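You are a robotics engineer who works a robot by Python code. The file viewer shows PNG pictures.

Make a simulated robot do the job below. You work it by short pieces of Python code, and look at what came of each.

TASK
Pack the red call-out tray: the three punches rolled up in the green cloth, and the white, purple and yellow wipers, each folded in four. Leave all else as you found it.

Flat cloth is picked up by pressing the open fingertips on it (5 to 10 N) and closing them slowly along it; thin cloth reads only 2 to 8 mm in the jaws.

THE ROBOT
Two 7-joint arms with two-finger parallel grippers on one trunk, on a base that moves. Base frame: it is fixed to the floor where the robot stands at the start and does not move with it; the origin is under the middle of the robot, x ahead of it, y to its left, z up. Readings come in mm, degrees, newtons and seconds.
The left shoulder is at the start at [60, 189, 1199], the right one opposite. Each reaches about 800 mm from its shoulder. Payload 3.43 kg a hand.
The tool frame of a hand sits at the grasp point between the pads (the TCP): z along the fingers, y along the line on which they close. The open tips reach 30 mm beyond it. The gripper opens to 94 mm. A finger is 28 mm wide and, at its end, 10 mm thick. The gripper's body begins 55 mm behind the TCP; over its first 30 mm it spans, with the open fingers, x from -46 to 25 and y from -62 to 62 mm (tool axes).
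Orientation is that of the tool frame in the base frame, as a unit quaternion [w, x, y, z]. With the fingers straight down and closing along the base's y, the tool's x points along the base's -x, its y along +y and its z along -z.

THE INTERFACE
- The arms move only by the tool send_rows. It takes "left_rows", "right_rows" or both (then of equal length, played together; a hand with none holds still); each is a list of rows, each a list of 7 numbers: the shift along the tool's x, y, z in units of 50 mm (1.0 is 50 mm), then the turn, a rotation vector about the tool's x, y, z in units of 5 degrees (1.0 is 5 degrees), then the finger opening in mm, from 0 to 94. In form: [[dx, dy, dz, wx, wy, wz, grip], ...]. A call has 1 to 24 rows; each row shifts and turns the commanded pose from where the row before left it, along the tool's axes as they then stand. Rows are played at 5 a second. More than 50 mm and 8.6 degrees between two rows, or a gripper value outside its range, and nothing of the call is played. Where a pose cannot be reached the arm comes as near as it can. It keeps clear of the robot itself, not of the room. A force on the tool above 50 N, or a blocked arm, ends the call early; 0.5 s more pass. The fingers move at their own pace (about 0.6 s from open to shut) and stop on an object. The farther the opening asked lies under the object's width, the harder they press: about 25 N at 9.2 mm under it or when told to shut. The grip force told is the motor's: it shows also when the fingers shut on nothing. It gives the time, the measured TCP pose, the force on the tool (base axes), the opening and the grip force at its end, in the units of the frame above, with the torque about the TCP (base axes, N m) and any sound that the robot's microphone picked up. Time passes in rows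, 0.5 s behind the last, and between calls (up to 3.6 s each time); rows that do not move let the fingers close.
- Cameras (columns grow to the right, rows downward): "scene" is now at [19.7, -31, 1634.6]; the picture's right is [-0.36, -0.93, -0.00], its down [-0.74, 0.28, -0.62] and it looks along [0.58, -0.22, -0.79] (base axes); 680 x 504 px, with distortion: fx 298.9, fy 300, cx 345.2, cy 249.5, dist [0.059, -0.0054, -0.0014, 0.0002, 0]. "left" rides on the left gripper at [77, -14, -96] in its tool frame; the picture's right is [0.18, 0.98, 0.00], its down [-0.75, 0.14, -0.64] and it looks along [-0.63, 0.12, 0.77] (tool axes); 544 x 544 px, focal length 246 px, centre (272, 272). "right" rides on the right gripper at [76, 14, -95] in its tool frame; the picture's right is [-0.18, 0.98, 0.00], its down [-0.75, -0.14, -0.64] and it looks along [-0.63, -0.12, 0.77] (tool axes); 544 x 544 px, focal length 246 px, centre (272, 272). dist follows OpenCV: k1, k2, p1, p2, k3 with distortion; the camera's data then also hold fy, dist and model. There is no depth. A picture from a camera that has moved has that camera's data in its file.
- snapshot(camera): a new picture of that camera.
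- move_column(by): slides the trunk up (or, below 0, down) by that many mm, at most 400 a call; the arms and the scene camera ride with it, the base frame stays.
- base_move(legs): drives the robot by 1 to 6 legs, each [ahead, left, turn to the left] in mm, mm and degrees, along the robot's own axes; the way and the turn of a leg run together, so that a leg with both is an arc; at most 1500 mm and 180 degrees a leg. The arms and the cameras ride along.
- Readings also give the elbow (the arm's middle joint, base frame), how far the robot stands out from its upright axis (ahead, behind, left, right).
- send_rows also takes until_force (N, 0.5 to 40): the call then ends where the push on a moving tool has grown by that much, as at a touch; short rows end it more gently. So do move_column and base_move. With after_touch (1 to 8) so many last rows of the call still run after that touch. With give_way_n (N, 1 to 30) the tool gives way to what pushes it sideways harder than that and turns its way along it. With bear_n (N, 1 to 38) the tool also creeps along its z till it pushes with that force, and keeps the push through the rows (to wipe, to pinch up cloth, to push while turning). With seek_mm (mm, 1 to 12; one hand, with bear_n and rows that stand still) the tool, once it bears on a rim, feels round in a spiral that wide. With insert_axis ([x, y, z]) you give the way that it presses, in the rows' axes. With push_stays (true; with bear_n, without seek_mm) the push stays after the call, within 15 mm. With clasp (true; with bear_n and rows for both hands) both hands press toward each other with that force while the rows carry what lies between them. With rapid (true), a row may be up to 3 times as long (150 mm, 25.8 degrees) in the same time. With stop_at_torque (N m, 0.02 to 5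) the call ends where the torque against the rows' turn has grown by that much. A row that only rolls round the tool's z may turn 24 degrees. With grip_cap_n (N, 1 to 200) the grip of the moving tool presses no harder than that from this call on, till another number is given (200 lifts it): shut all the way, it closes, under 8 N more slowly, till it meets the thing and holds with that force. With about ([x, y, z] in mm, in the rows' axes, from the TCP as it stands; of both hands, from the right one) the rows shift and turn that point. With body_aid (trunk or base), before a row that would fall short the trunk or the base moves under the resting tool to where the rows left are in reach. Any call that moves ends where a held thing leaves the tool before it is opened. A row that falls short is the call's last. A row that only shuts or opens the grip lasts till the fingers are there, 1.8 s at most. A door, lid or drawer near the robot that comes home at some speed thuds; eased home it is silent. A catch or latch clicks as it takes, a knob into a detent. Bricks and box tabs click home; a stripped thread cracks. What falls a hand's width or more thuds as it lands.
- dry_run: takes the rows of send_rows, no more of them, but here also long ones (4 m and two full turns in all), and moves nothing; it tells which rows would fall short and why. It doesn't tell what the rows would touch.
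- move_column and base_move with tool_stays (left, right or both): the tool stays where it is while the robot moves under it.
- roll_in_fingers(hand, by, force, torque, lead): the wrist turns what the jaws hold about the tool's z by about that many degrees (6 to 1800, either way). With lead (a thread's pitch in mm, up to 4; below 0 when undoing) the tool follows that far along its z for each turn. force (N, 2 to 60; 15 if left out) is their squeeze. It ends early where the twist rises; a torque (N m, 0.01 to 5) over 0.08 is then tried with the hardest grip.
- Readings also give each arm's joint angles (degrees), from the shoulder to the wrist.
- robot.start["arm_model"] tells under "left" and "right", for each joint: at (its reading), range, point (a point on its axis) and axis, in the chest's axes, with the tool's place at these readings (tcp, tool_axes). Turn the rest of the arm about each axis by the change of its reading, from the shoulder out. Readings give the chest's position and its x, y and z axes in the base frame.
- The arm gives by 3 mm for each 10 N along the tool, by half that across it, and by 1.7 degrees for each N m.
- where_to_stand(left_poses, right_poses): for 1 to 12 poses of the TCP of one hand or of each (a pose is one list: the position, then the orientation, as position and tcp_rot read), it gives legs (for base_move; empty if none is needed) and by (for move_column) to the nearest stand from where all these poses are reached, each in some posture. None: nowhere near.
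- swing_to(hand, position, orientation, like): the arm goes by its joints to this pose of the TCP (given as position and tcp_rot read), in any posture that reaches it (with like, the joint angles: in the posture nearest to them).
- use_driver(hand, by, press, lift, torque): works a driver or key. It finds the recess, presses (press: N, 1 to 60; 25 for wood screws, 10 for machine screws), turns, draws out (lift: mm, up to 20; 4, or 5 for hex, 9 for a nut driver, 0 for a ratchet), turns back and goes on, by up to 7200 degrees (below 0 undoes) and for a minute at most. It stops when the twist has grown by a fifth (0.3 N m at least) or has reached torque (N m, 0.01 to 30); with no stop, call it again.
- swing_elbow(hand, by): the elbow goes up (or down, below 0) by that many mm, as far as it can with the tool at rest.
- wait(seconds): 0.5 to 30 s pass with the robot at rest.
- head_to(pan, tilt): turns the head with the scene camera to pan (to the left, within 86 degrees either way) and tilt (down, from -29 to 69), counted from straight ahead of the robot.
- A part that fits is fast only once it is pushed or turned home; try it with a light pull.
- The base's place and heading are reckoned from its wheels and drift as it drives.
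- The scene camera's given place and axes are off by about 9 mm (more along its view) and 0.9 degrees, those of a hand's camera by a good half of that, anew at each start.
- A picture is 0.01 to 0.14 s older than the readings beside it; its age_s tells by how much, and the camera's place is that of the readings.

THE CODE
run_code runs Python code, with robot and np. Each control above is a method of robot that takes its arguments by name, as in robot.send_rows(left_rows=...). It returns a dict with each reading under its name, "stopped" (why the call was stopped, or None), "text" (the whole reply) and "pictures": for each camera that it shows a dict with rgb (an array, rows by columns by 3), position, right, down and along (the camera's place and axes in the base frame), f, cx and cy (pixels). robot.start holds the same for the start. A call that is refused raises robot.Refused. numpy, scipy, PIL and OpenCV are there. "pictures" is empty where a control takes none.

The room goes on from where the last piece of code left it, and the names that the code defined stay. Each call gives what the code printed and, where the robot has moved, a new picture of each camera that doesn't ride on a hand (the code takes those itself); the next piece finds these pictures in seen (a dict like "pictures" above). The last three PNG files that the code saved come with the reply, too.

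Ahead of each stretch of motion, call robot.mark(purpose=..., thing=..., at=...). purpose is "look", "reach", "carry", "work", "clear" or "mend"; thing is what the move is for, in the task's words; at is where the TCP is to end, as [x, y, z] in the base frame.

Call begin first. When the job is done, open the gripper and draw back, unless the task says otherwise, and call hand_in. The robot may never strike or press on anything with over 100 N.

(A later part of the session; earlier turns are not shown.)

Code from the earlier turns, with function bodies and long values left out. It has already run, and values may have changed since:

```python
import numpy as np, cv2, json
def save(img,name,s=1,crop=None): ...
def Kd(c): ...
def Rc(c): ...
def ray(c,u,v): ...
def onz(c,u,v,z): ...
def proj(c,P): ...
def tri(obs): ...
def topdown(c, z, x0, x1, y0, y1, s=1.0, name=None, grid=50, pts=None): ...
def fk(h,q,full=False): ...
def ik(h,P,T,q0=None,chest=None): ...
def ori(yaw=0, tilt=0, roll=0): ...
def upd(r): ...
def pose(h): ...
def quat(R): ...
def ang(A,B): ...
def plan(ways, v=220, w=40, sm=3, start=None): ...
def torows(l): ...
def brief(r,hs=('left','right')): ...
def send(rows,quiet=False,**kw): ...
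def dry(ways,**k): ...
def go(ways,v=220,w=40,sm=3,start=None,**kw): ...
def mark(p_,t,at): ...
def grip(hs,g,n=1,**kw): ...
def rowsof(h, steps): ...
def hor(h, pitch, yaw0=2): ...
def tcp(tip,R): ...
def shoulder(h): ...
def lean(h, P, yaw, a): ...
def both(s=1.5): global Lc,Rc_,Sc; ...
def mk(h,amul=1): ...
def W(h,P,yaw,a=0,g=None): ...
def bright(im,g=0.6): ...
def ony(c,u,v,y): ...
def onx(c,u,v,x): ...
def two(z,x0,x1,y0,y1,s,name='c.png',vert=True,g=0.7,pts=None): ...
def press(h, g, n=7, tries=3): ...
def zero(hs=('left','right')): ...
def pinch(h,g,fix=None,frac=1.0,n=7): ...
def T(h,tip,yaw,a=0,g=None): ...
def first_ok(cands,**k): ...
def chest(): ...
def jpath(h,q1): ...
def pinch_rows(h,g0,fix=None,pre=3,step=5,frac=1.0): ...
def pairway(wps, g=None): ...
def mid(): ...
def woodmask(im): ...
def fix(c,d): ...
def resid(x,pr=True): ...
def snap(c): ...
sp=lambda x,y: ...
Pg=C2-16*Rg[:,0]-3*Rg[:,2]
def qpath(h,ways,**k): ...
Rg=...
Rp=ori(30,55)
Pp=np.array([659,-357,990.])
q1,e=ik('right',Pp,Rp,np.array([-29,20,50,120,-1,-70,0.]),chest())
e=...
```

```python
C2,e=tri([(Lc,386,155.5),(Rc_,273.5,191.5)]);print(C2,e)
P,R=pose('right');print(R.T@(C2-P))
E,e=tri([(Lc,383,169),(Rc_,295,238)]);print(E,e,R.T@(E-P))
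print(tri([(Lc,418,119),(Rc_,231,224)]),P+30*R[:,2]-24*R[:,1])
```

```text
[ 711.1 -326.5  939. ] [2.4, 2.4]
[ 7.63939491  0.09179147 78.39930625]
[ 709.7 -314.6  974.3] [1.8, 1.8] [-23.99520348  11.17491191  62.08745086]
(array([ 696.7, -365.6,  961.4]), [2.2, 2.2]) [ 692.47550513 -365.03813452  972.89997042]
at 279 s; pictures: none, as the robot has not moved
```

```python
Rg=ori(29,70)
Pg=C2-15*Rg[:,0]-4*Rg[:,2]+4*Rg[:,1]
w_={'right':[(Pg-30*Rg[:,2]+[0,0,3],ori(30,64),36),(Pg,Rg,34)]}
print(Pg);t=dry(w_,v=90,w=25)
if 'short' not in t:
    mark('reach','white wiper',Pg);r=go(w_,v=90,w=25)
    both(2);save(bright(Rc_['rgb'],0.7),'r.png',4,crop=(160,120,400,340));save(bright(Lc['rgb'],0.7),'l.png',4,crop=(260,60,520,280))
```

```text
[ 710.36033014 -322.33658942  954.46346989]
6 rows: every row is in reach
  right [709.9, -322.7, 954.6] F [-6.6, 2.4, -3.3] w 34.8 g 0.0 q [-32, 56, 23, 127, 2, -95, 1]
  t 280.2 stopped: None chest z 1197.0 ["right joints allow a turn about the tool's z of: [170.0, -170.0]"]
  n 6 err {'right': ([-0.5, -0.4, 0.1], np.float64(0.2))}
at 282 s; pictures: scene, r.png, l.png
```

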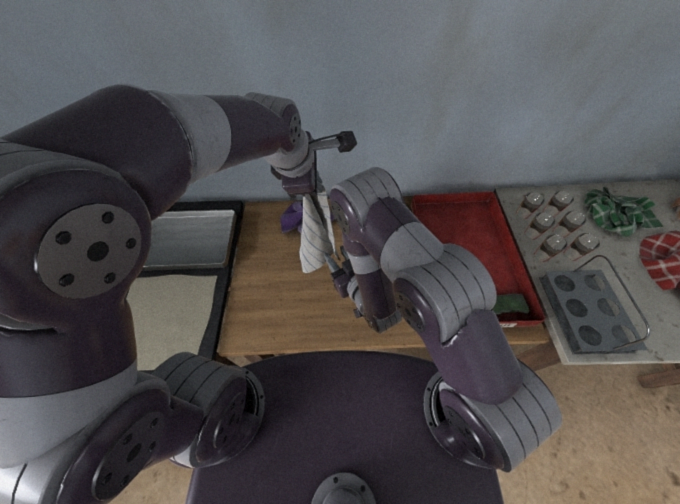

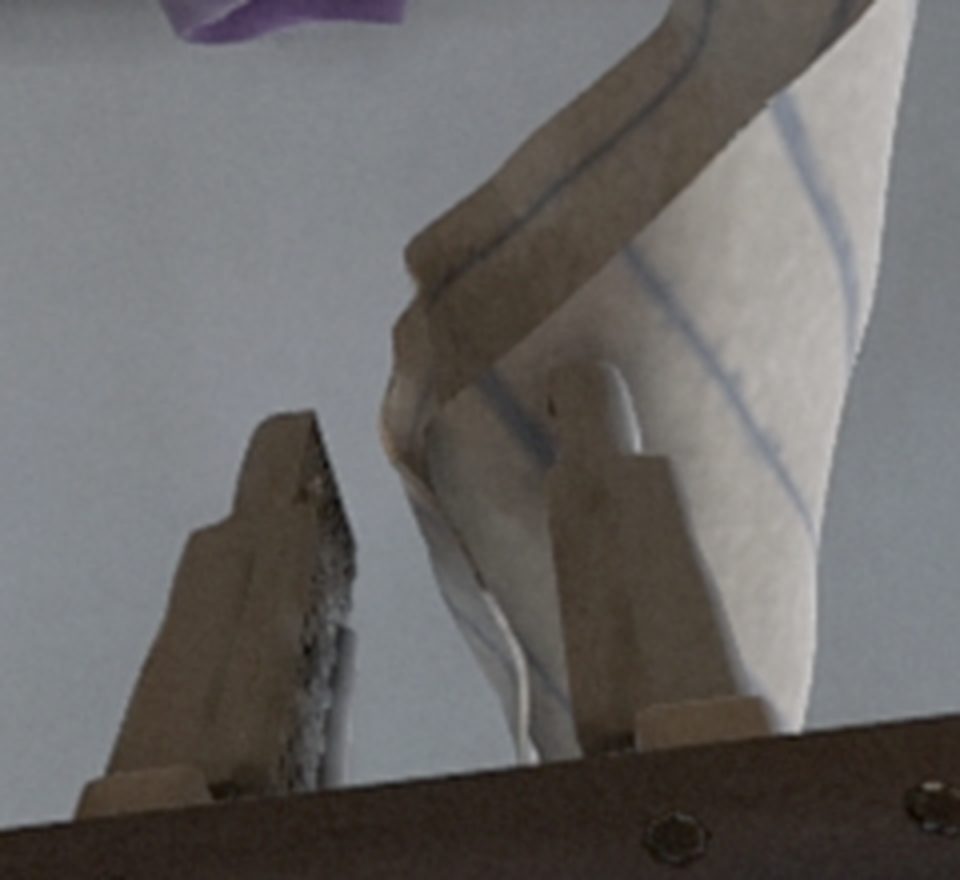

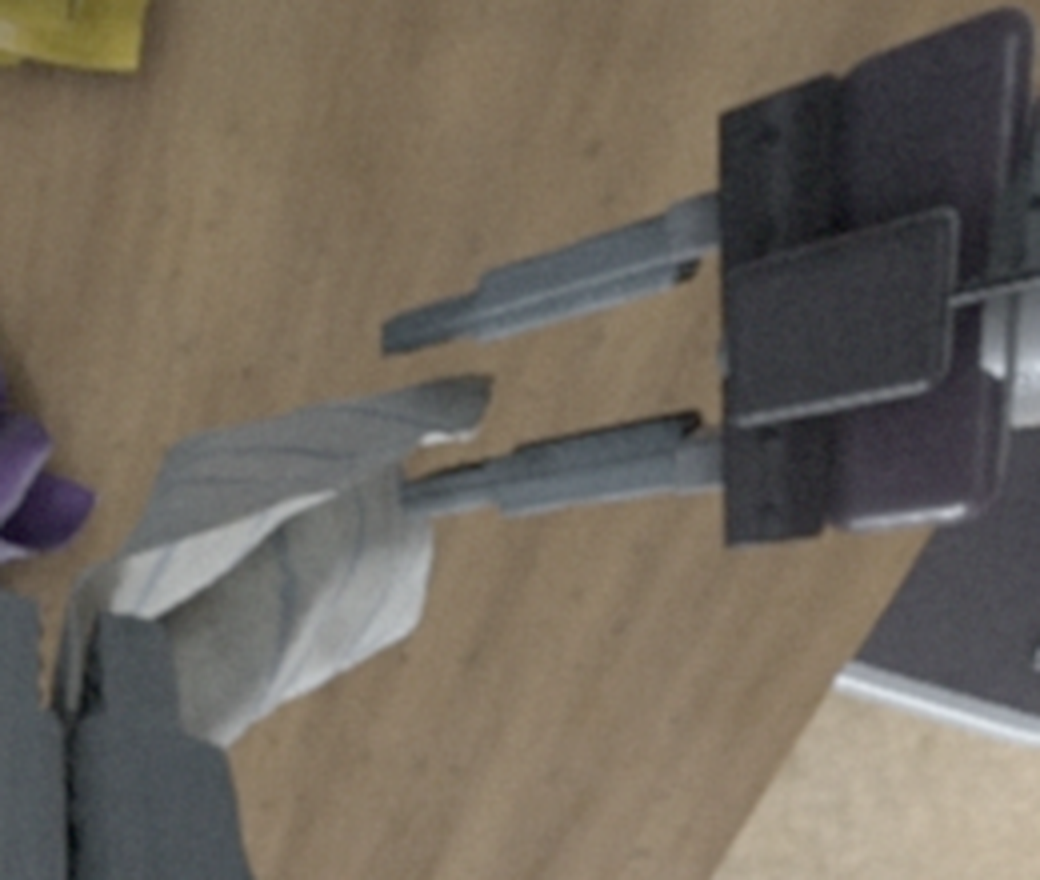

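```python
r=grip('right',0,n=1)
def gp(h,d=15):
    P,R=pose(h);return P+d*R[:,2]
print(gp('left'),gp('right'),np.linalg.norm(gp('left')-gp('right')))
def G(h,p,yaw,a=0,g=None,d=15):
    R=lean(h,p,yaw,a);return (np.array(p,float)-d*R[:,2],R,g)
L=[G('left',[760,-245,1160],90,22),G('left',[755,-225,1120],90,15),G('left',[740,-222,1075],90,8)]
Rr=[G('right',[750,-365,985],45,55),G('right',[750,-425,1030],70,30),G('right',[740,-442,1075],90,8)]
for a,b in zip(L,Rr):print(np.linalg.norm(a[0]+15*a[1][:,2]-b[0]-15*b[1][:,2]))
w_={'left':L,'right':Rr};t=dry(w_,w=35)
```

```text
right [709.6, -322.2, 954.9] F [-6.1, 2.2, -3.3] w 2.0 g 25.1 q [-32, 56, 22, 127, 2, -95, 1]
  t 287.1 stopped: None chest z 1197.0 ["right joints allow a turn about the tool's z of: [170.0, -170.0]"]
[ 755.34396653 -275.92333427 1176.77739451] [ 721.88937401 -315.34031392  949.71193742] 232.87685554858757
212.42645786248
219.37410968480307
219.99999999999997
16 rows: right hand would fall short: row 12, 13, 14, 15 (row 12: the arm can't take that pose from this posture; short by 4.0 mm and 2.0 degrees; another posture of the arm reaches the last pose; with body_aid the robot looks for a place from which the rows are in reach)
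at 288 s; pictures: scene
```

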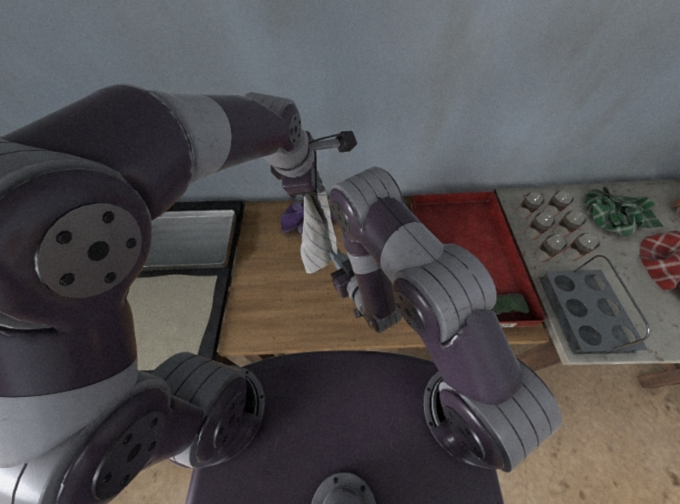

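```python
import io,contextlib
def qd(w_,**k):
    with contextlib.redirect_stdout(io.StringIO()): t=dry(w_,**k)
    return t
V=[]
for xm,zm,ze,ae in [(750,1030,1075,8),(790,1030,1075,8),(820,1030,1075,10),(750,980,1040,5),(720,980,1040,0),(750,1030,1075,25),(750,1030,1075,40),(790,1030,1075,40),(750,1000,1075,50)]:
    Rr=[G('right',[(xm+722)/2+10,-365,(950+zm)/2],45,(70+ae)/2+15),G('right',[xm,-425,zm],70,(70+3*ae)/4+5),G('right',[xm,-442,ze],90,ae)]
    print(xm,zm,ze,ae,qd({'right':Rr},w=35)[:170])
```

```text
750 1030 1075 8 right hand would fall short: row 12, 13, 14, 15, 16 (row 12: the arm can't take that pose from this posture; short by 6.0 mm and 3.0 degrees; another posture of the arm r
790 1030 1075 8 every row is in reach
820 1030 1075 10 right hand would fall short: row 12, 13, 14, 15 (row 12: the arm can't take that pose from this posture; short by 12.0 mm and 7.0 degrees; another posture of the arm reac
750 980 1040 5 right hand would fall short: row 13, 14, 15, 16 (row 13: the arm can't take that pose from this posture; short by 13.0 mm and 6.0 degrees; another posture of the arm reac
720 980 1040 0 right hand would fall short: row 12, 13, 14, 15, 16 (row 12: the arm can't take that pose from this posture; short by 5.0 mm and 3.0 degrees; another posture of the arm r
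750 1030 1075 25 every row is in reach
750 1030 1075 40 every row is in reach
790 1030 1075 40 every row is in reach
750 1000 1075 50 every row is in reach
at 289 s; pictures: scene
```

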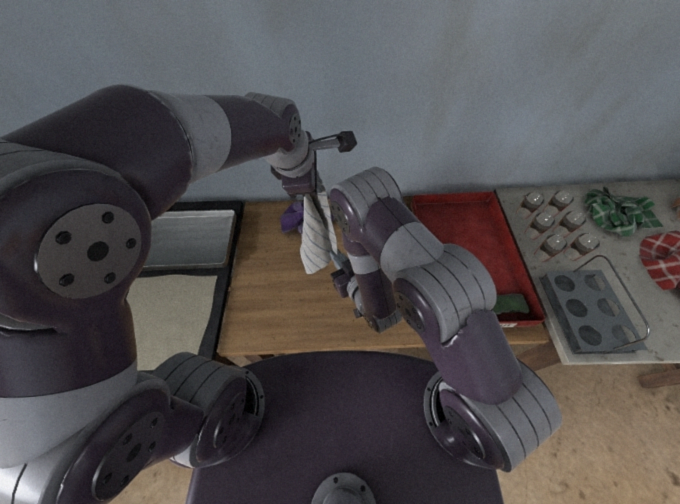

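```python
L=[G('left',[765,-250,1155],90,22),G('left',[765,-230,1115],90,15),G('left',[760,-226,1075],90,10)]
Rr=[G('right',[752,-365,982],45,58),G('right',[762,-422,1028],70,45),G('right',[756,-443,1072],90,36)]
for a,b in zip(L,Rr):print(np.linalg.norm(a[0]+15*a[1][:,2]-b[0]-15*b[1][:,2]))
w_={'left':L,'right':Rr};t=dry(w_,w=35,v=160)
if 'short' not in t:
    mark('work','white wiper',Rr[-1][0]);r=go(w_,w=35,v=160)
    both(2);save(Sc['rgb'],'s.png',4,crop=(230,130,450,330))
```

```text
208.14177860295135
210.8127130891304
217.0575960430779
14 rows: every row is in reach
  left [757.7, -227.3, 1089.3] F [3.4, -2.2, 3.1] w 2.0 g 25.3 q [-11, 5, 36, 94, 0, 35, 102]
  right [747.2, -444.9, 1084.3] F [-2.2, 1.3, -0.8] w 2.0 g 24.8 q [-12, 18, 3, 137, 1, -14, -79]
  t 293.2 stopped: None chest z 1200.1 ["left joints allow a turn about the tool's z of: [270.0, -70.0]", "right joints allow a turn about the tool's z of: [250.0, -90.0]"]
  n 14 err {'left': ([0.3, -1.8, -0.5], np.float64(0.5)), 'right': ([-0.2, -0.1, 0.2], np.float64(0.4))}
at 295 s; pictures: scene, l.png, r.png, s.png
```

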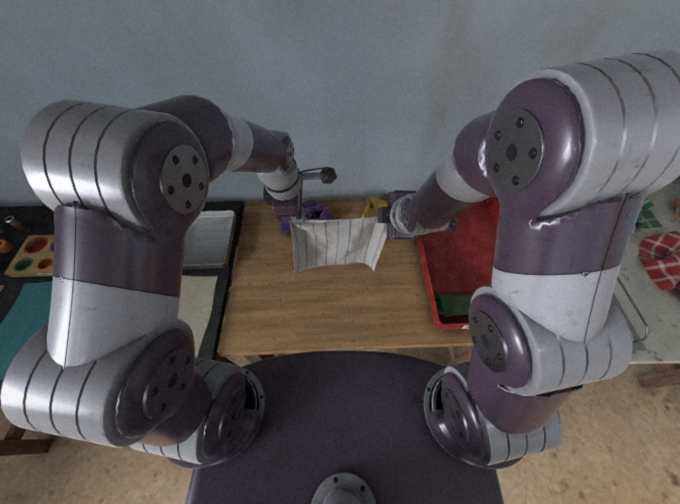

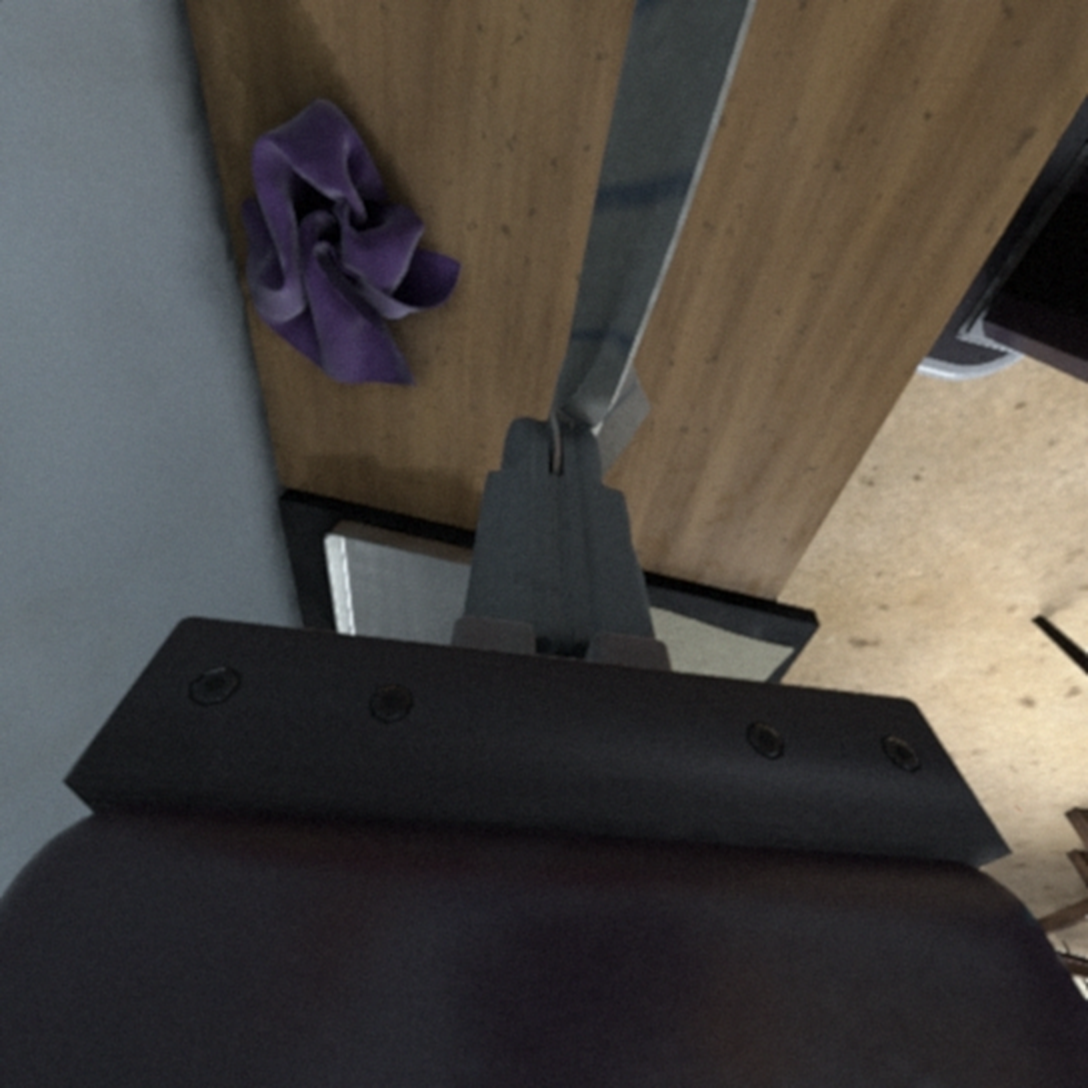

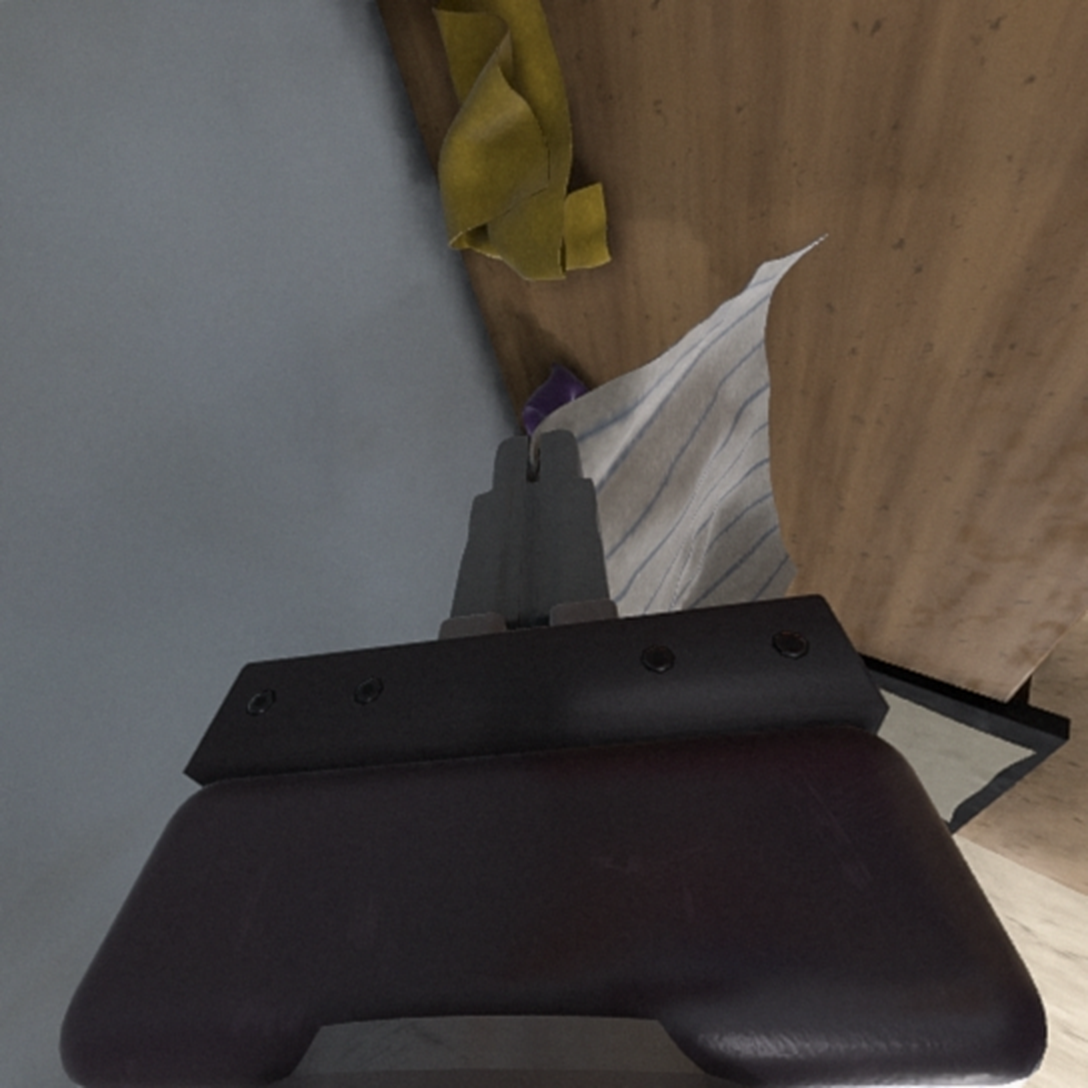

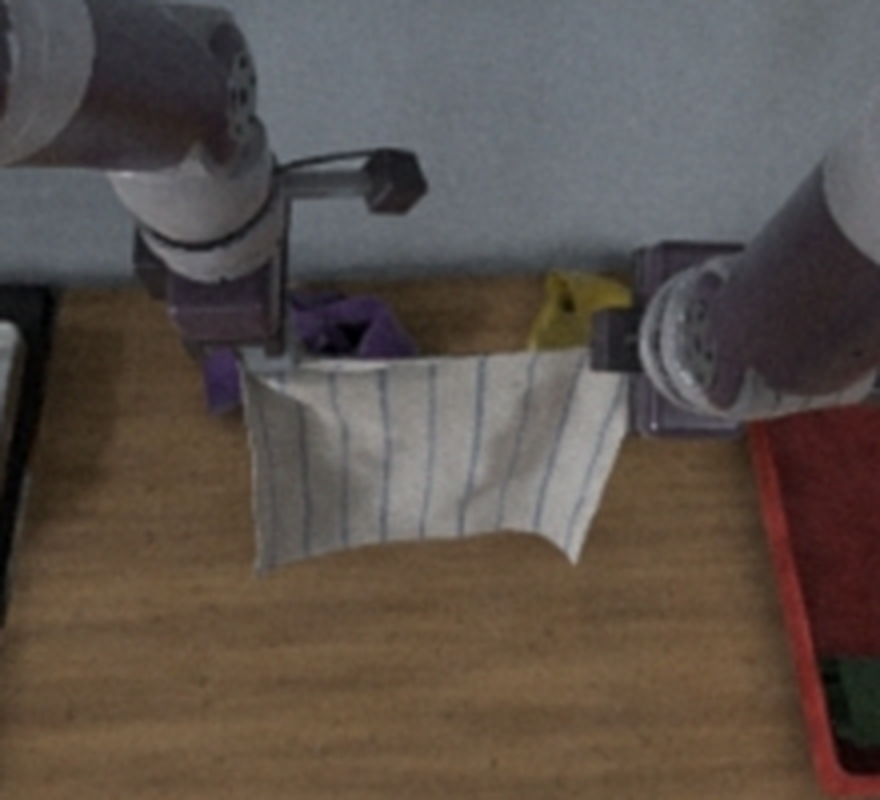

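```python
print(tri([(Rc_,414,117.5),(Sc,230+577/4,130+565/4)]))
print(tri([(Rc_,398.5,286),(Sc,230+258/4,130+573/4)]))
print(gp('left',30),gp('right',30))
save(bright(Sc['rgb'],0.8),'s.png',9,crop=(280,200,400,280))
save(bright(Lc['rgb'],0.6),'l.png',7,crop=(230,140,360,270))
```

```text
(array([ 740.3, -426.2,  835.7]), [0.9, 0.9])
(array([ 717.2, -195.4,  865.3]), [1.9, 1.9])
[ 762.98632193 -228.42613654 1059.7909062 ] [ 764.56249753 -441.35495025 1060.09305261]
at 295 s; pictures: s.png, l.png
```

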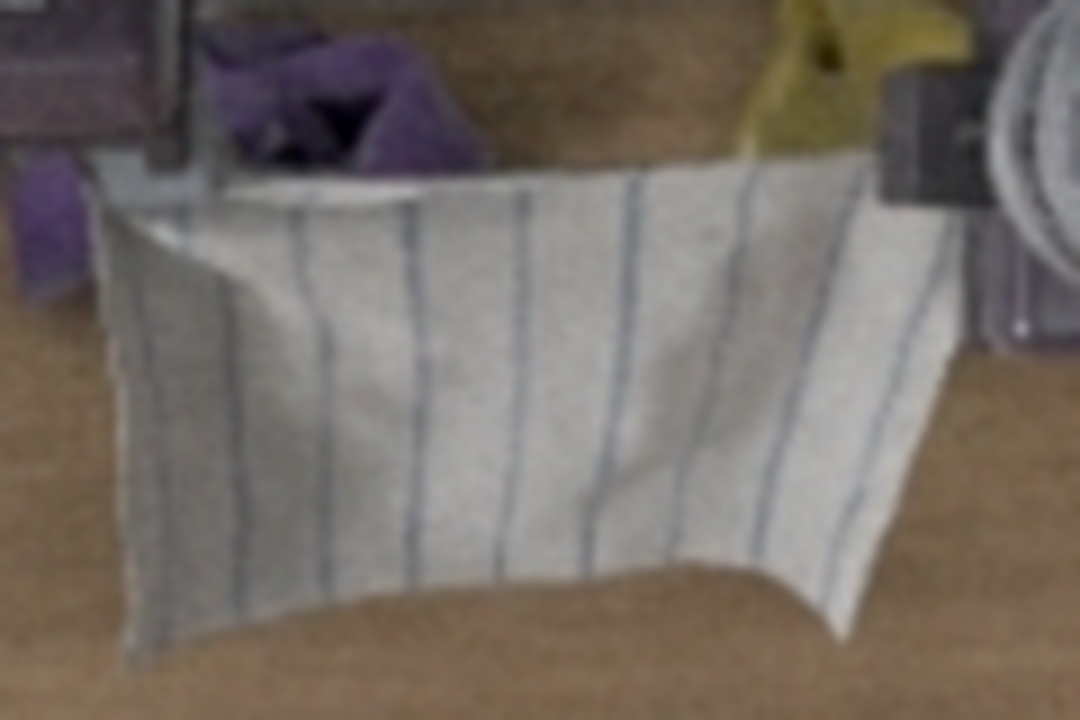

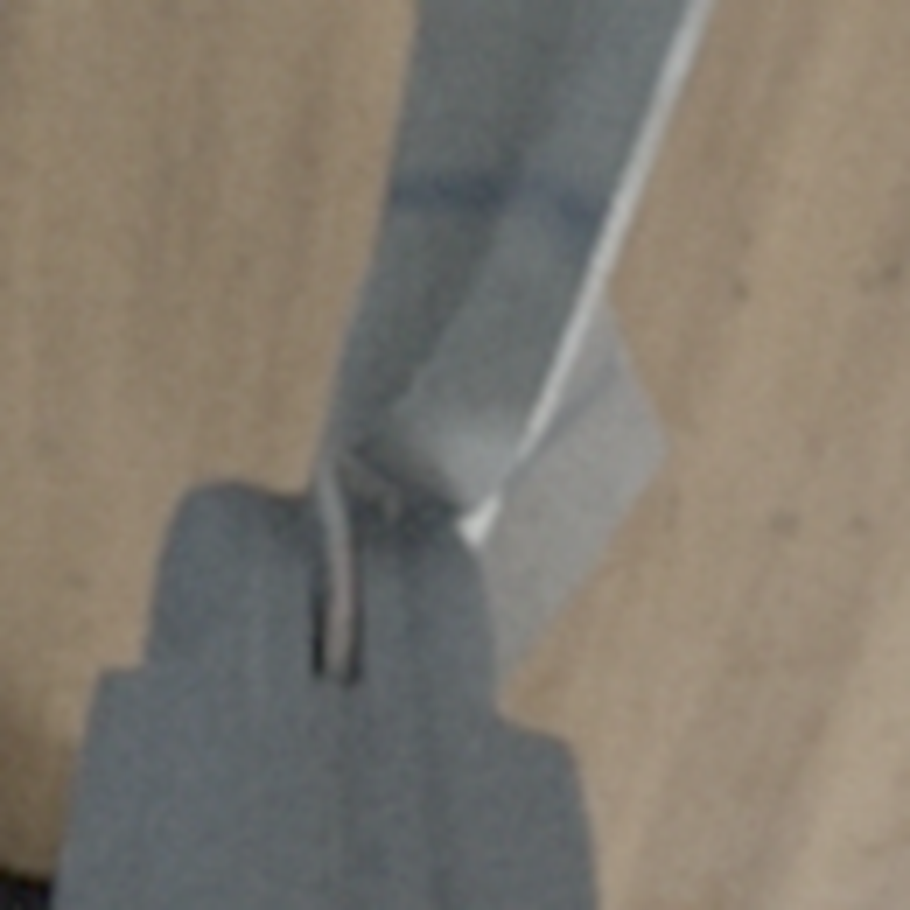

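```python
def pairT(x,z,yl,yr,al,ar,g=None,yawl=90,yawr=90):
    return T('left',[x,yl,z],yawl,al,g),T('right',[x,yr,z],yawr,ar,g)
def pw(l):
    l=[pairT(*a) for a in l];return {'left':[a[0] for a in l],'right':[a[1] for a in l]}
yl,yr=-226,-443
w_=pw([(700,1020,yl,yr,3,36),(725,990,yl,yr,3,38),(850,885,yl,yr,8,46)])
t=dry(w_,v=130)
w2=pw([(700,1020,yl,yr,3,36),(725,990,yl,yr,3,38),(850,885,yl,yr,8,46),(800,875,yl,yr,5,44),(760,830,yl,yr,3,40),(740,792,yl,yr,0,36)]);t2=dry(w2,v=130)
if 'short' not in t+t2:
    mark('work','white wiper',w_['right'][-1][0]);r=go(w_,v=130)
    both(2);save(Sc['rgb'],'s.png',4,crop=(230,130,450,330))
```

```text
13 rows: every row is in reach
19 rows: every row is in reach
  left [845.7, -225.1, 915.0] F [3.0, -3.4, 3.2] w 2.0 g 24.8 q [-9, 42, 35, 67, 0, 28, 99]
  right [828.6, -446.3, 905.6] F [-2.5, 2.5, -0.3] w 2.0 g 24.8 q [-10, 53, 16, 110, 0, -46, -80]
  t 297.6 stopped: None chest z 1200.0 ["left joints allow a turn about the tool's z of: [270.0, -70.0]", "right joints allow a turn about the tool's z of: [250.0, -90.0]"]
  n 13 err {'left': ([-0.2, 0.2, 0.3], np.float64(0.5)), 'right': ([-0.1, 0.3, -0.2], np.float64(0.4))}
at 298 s; pictures: scene, l.png, r.png, s.png
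```

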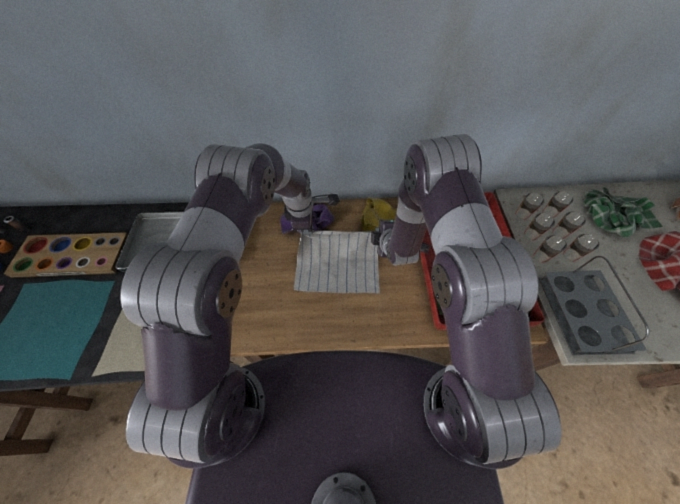

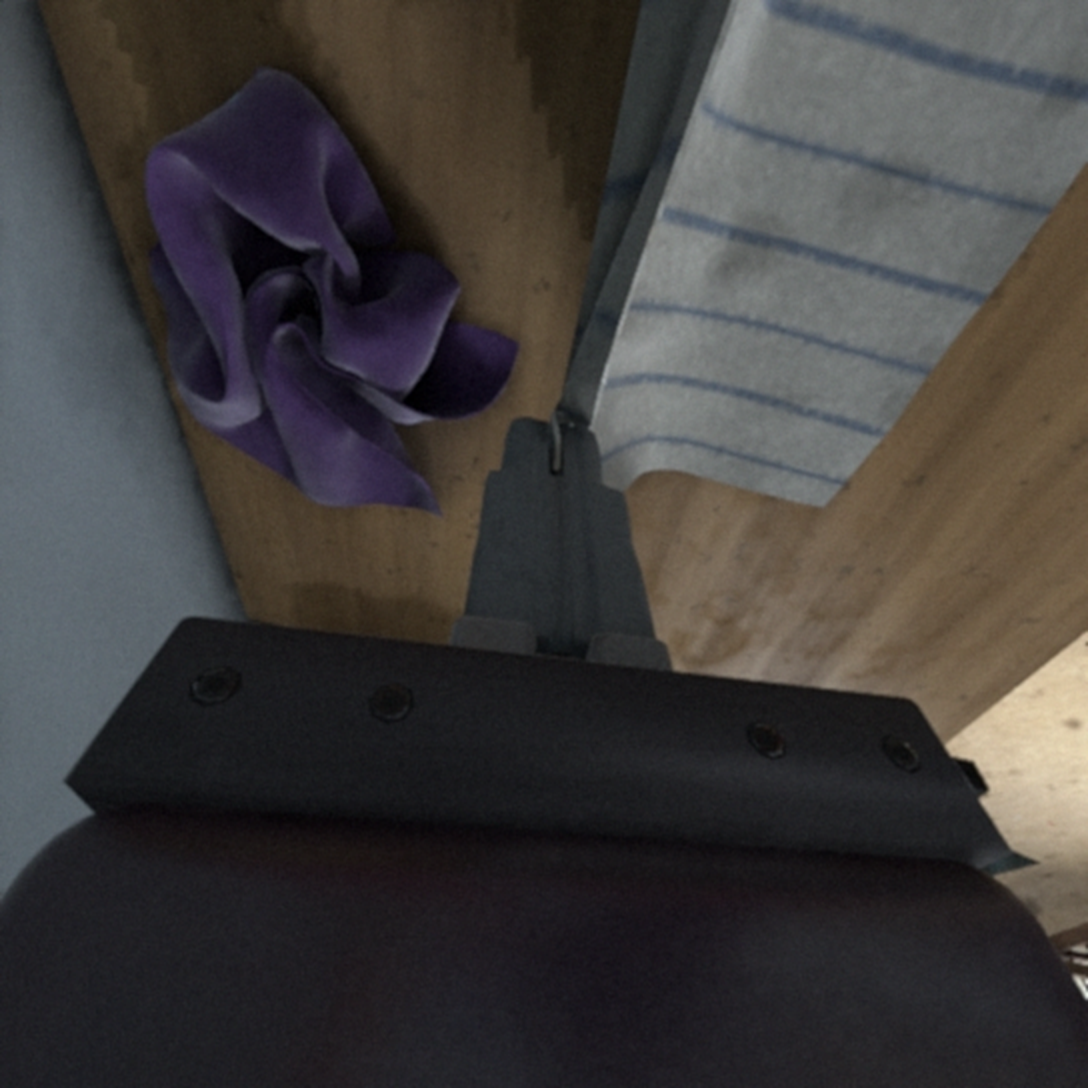

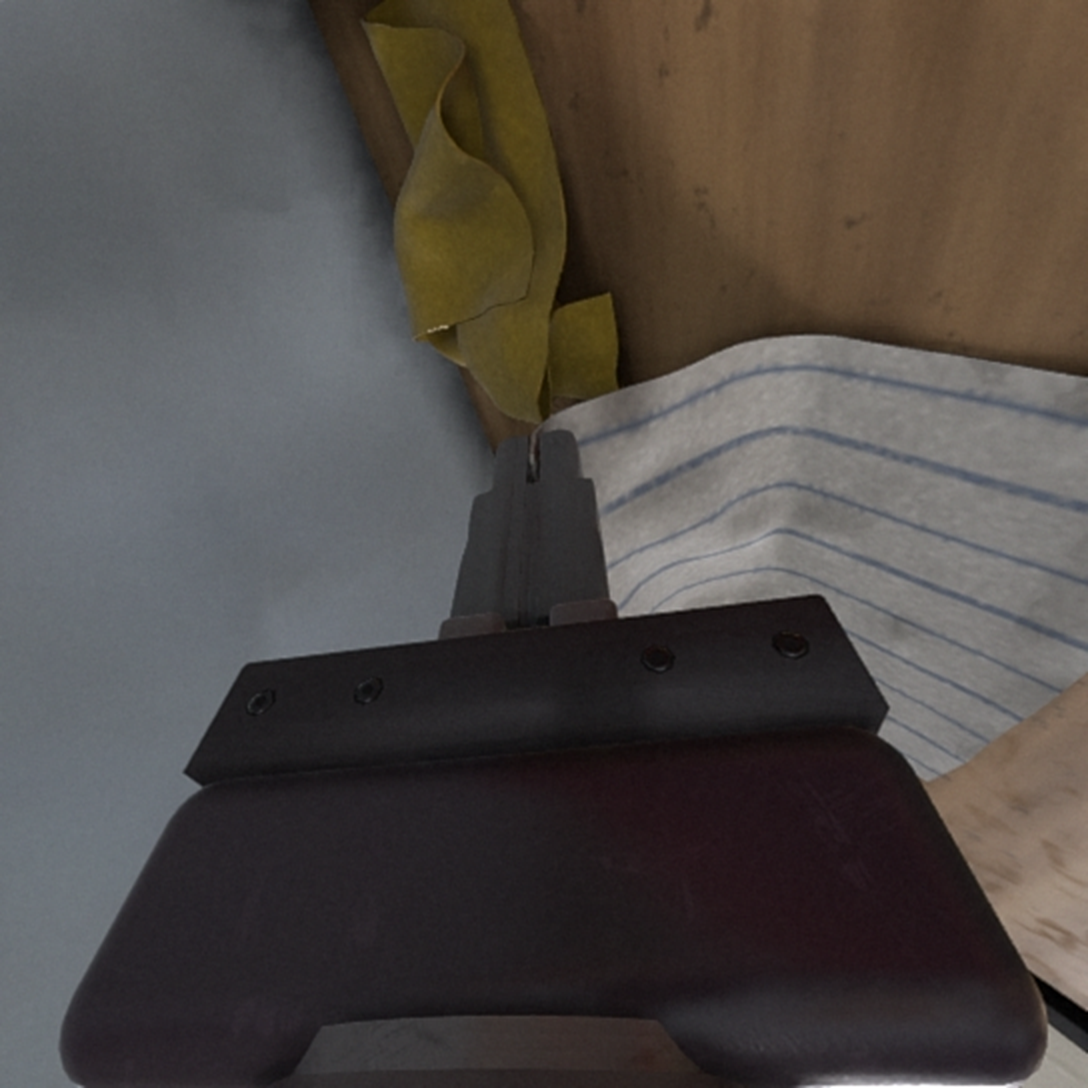

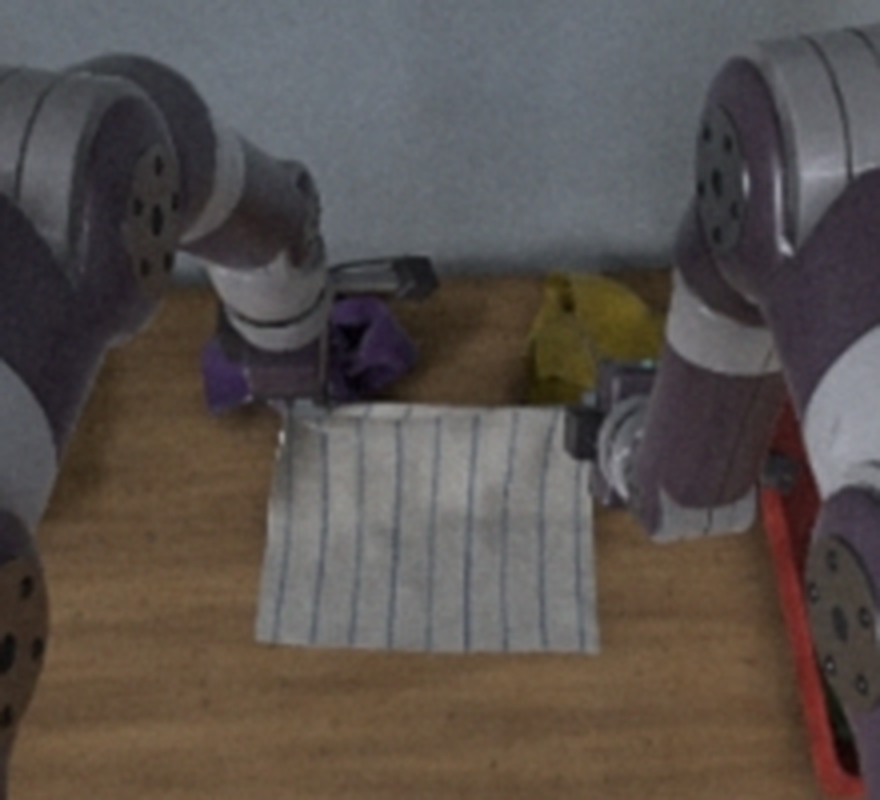

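```python
print('L cam: left corner',onz(Lc,413,253,780),'edge',onz(Lc,543,82,780), 'side',onz(Lc,350,237,781))
print('scene',onz(Sc,230+257/4,130+641/4,780),onz(Sc,230+598/4,130+653/4,780))
print('R cam: edge',onz(Rc_,465,391,780),onz(Rc_,543,338,780),'side',onz(Rc_,543,188,780),onz(Rc_,450,174,781))
save(bright(Sc['rgb'],0.8),'s.png',9,crop=(280,210,400,300))
```

```text
L cam: left corner [ 705.40913361 -183.96093969  780.        ] edge [ 694.71385863 -329.13406774  780.        ] side [ 773.87114335 -186.20581104  781.        ]
scene [ 705.75769463 -182.96994231  780.        ] [ 693.73625473 -444.50827314  780.        ]
R cam: edge [ 712.54317918 -179.59890786  780.        ] [ 702.57846212 -322.67690795  780.        ] side [ 748.38206173 -436.1183657   780.        ] [ 791.6005893  -437.47383673  781.        ]
at 298 s; pictures: s.png
```

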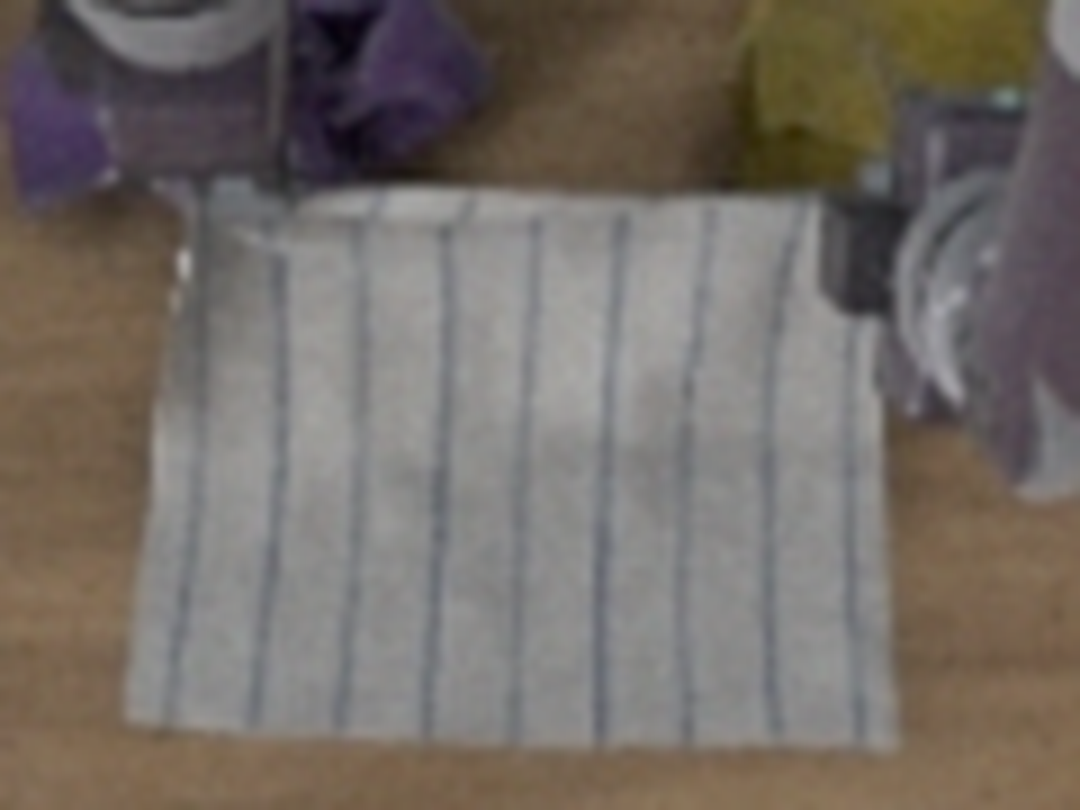

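```python
def pw2(l):
    return {'left':[T('left',[a[0],a[2],a[4]],88,a[5]) for a in l],'right':[T('right',[a[1],a[3],a[4]+2],88,a[6]) for a in l]}
w_=pw2([(812,802,-221,-438,875,5,44),(770,750,-216,-432,835,3,40),(743,719,-214,-430,795,0,36)])
t=dry(w_,v=110)
if 'short' not in t:
    mark('work','white wiper',w_['right'][-1][0]);r=go(w_,v=110)
    both(2);save(Sc['rgb'],'s.png',7,crop=(270,200,410,310))
```

```text
10 rows: every row is in reach
  left [743.0, -214.2, 824.5] F [3.2, -3.8, 3.6] w 2.0 g 25.1 q [-10, 45, 45, 74, 0, 16, 98]
  right [702.6, -434.2, 820.5] F [-1.8, 2.6, -0.6] w 2.0 g 25.0 q [-16, 60, 28, 114, 0, -58, -73]
  t 300.1 stopped: None chest z 1200.0 ["left joints allow a turn about the tool's z of: [270.0, -70.0]", "right joints allow a turn about the tool's z of: [240.0, -90.0]"]
  n 10 err {'left': ([0.0, -0.2, -0.5], np.float64(0.3)), 'right': ([0.6, 0.4, -0.8], np.float64(0.3))}
at 300 s; pictures: scene, l.png, r.png, s.png
```

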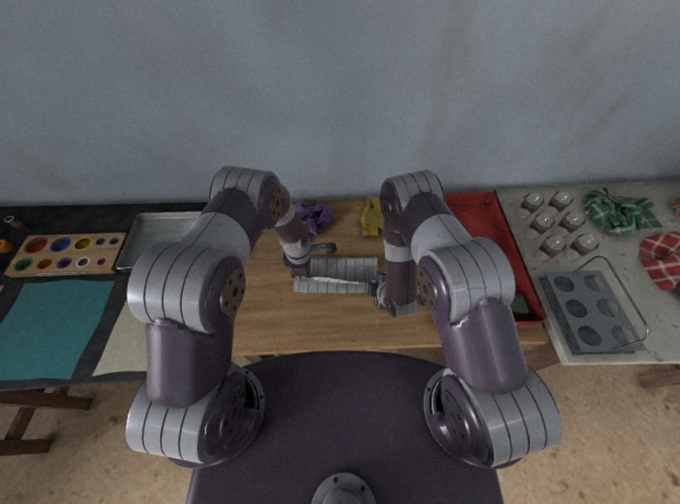

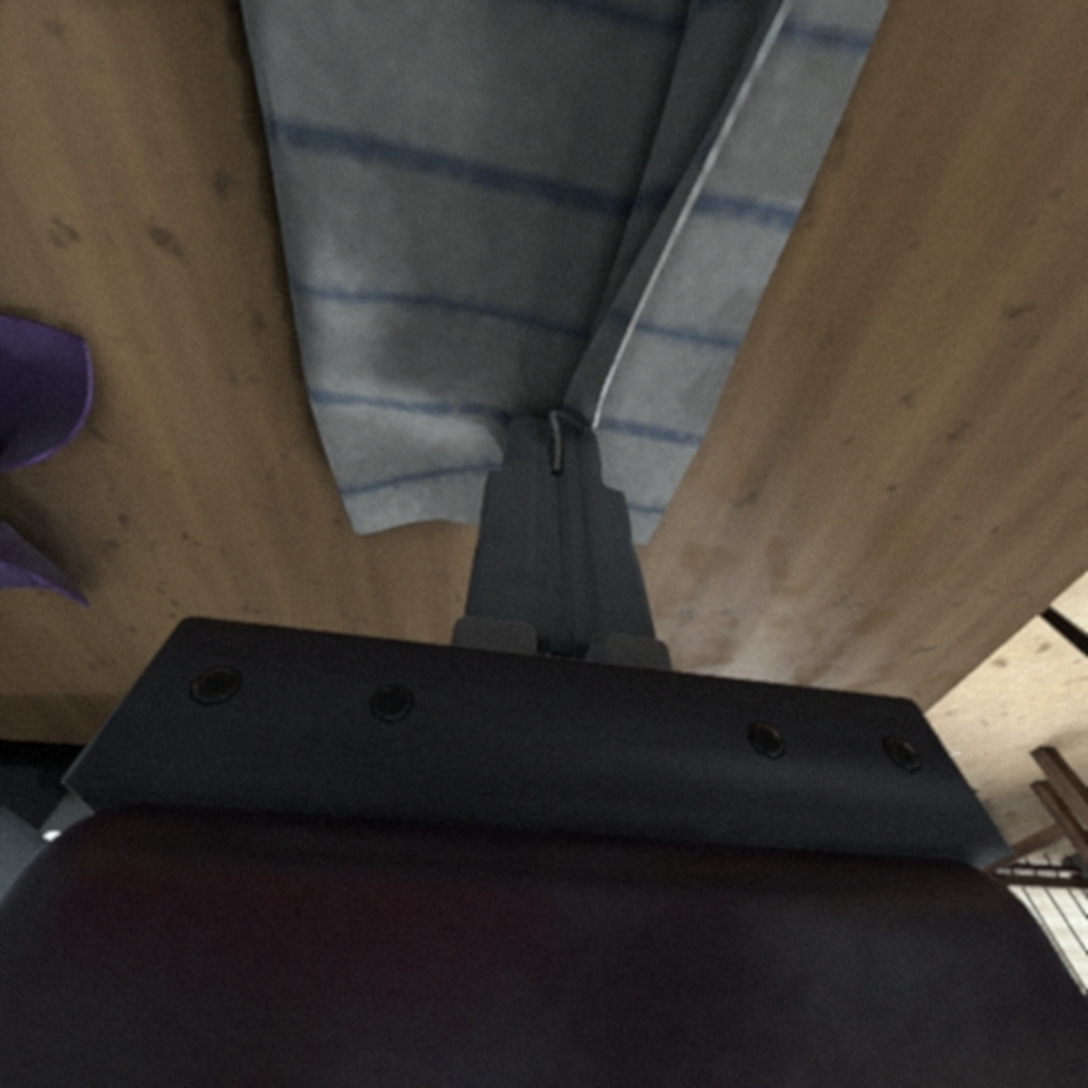

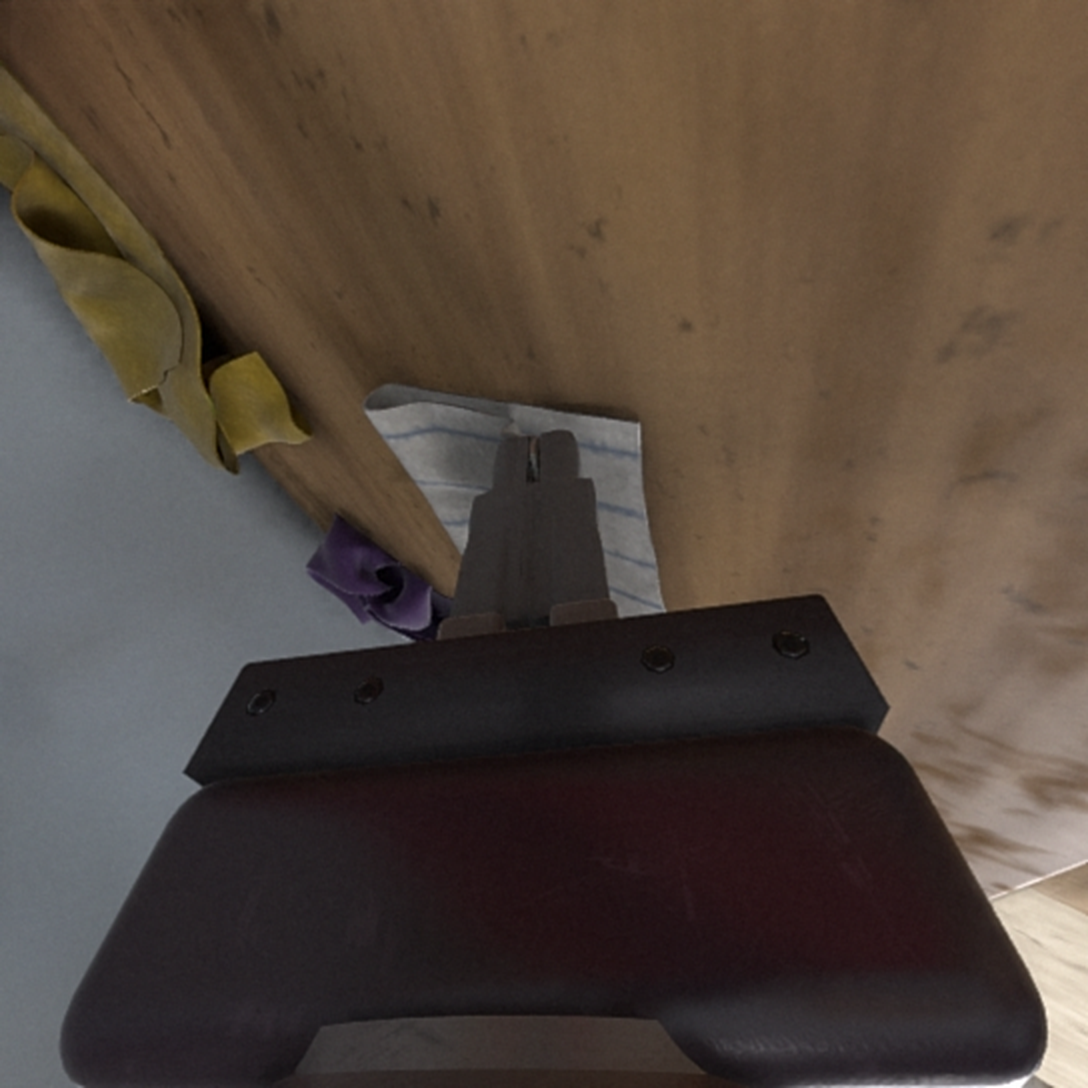

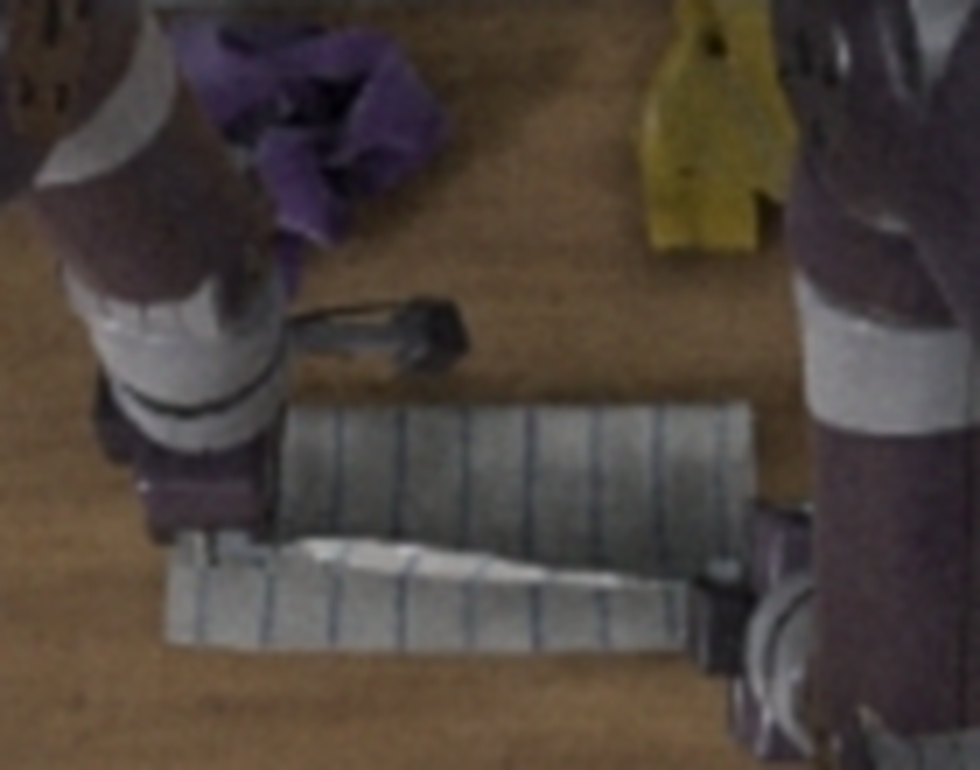

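```python
b=onz(Lc,315,102,790);print('base',b,'top',ony(Lc,349,94,b[1]))
print('free edge',onz(Lc,324,271,780),onz(Lc,399,108,780),onz(Lc,443,0,780),'fold',onz(Lc,178,266,786),onz(Lc,135,65,786))
print('R corner',onz(Rc_,319.5,211.5,780),'fold',onz(Rc_,183,202,786),'side',onz(Rc_,195,192,780),onz(Rc_,210,201,790))
save(bright(Rc_['rgb'],0.7),'r.png',6,crop=(170,170,350,320))
```

```text
base [ 735.60431081 -282.3050398   790.        ] top [ 678.27290028 -282.3050398   620.93115193]
free edge [ 700.30166198 -183.34595     780.        ] [ 694.25586706 -285.53704237  780.        ] [ 694.31352794 -320.53143979  780.        ] fold [ 803.52563414 -176.40916399  786.        ] [ 811.99334467 -282.69914709  786.        ]
R corner [ 694.51005885 -439.16623872  780.        ] fold [ 811.44067236 -433.37250856  786.        ] side [ 797.80410697 -439.9738774   780.        ] [ 769.87055978 -442.84056564  790.        ]
at 300 s; pictures: r.png
```

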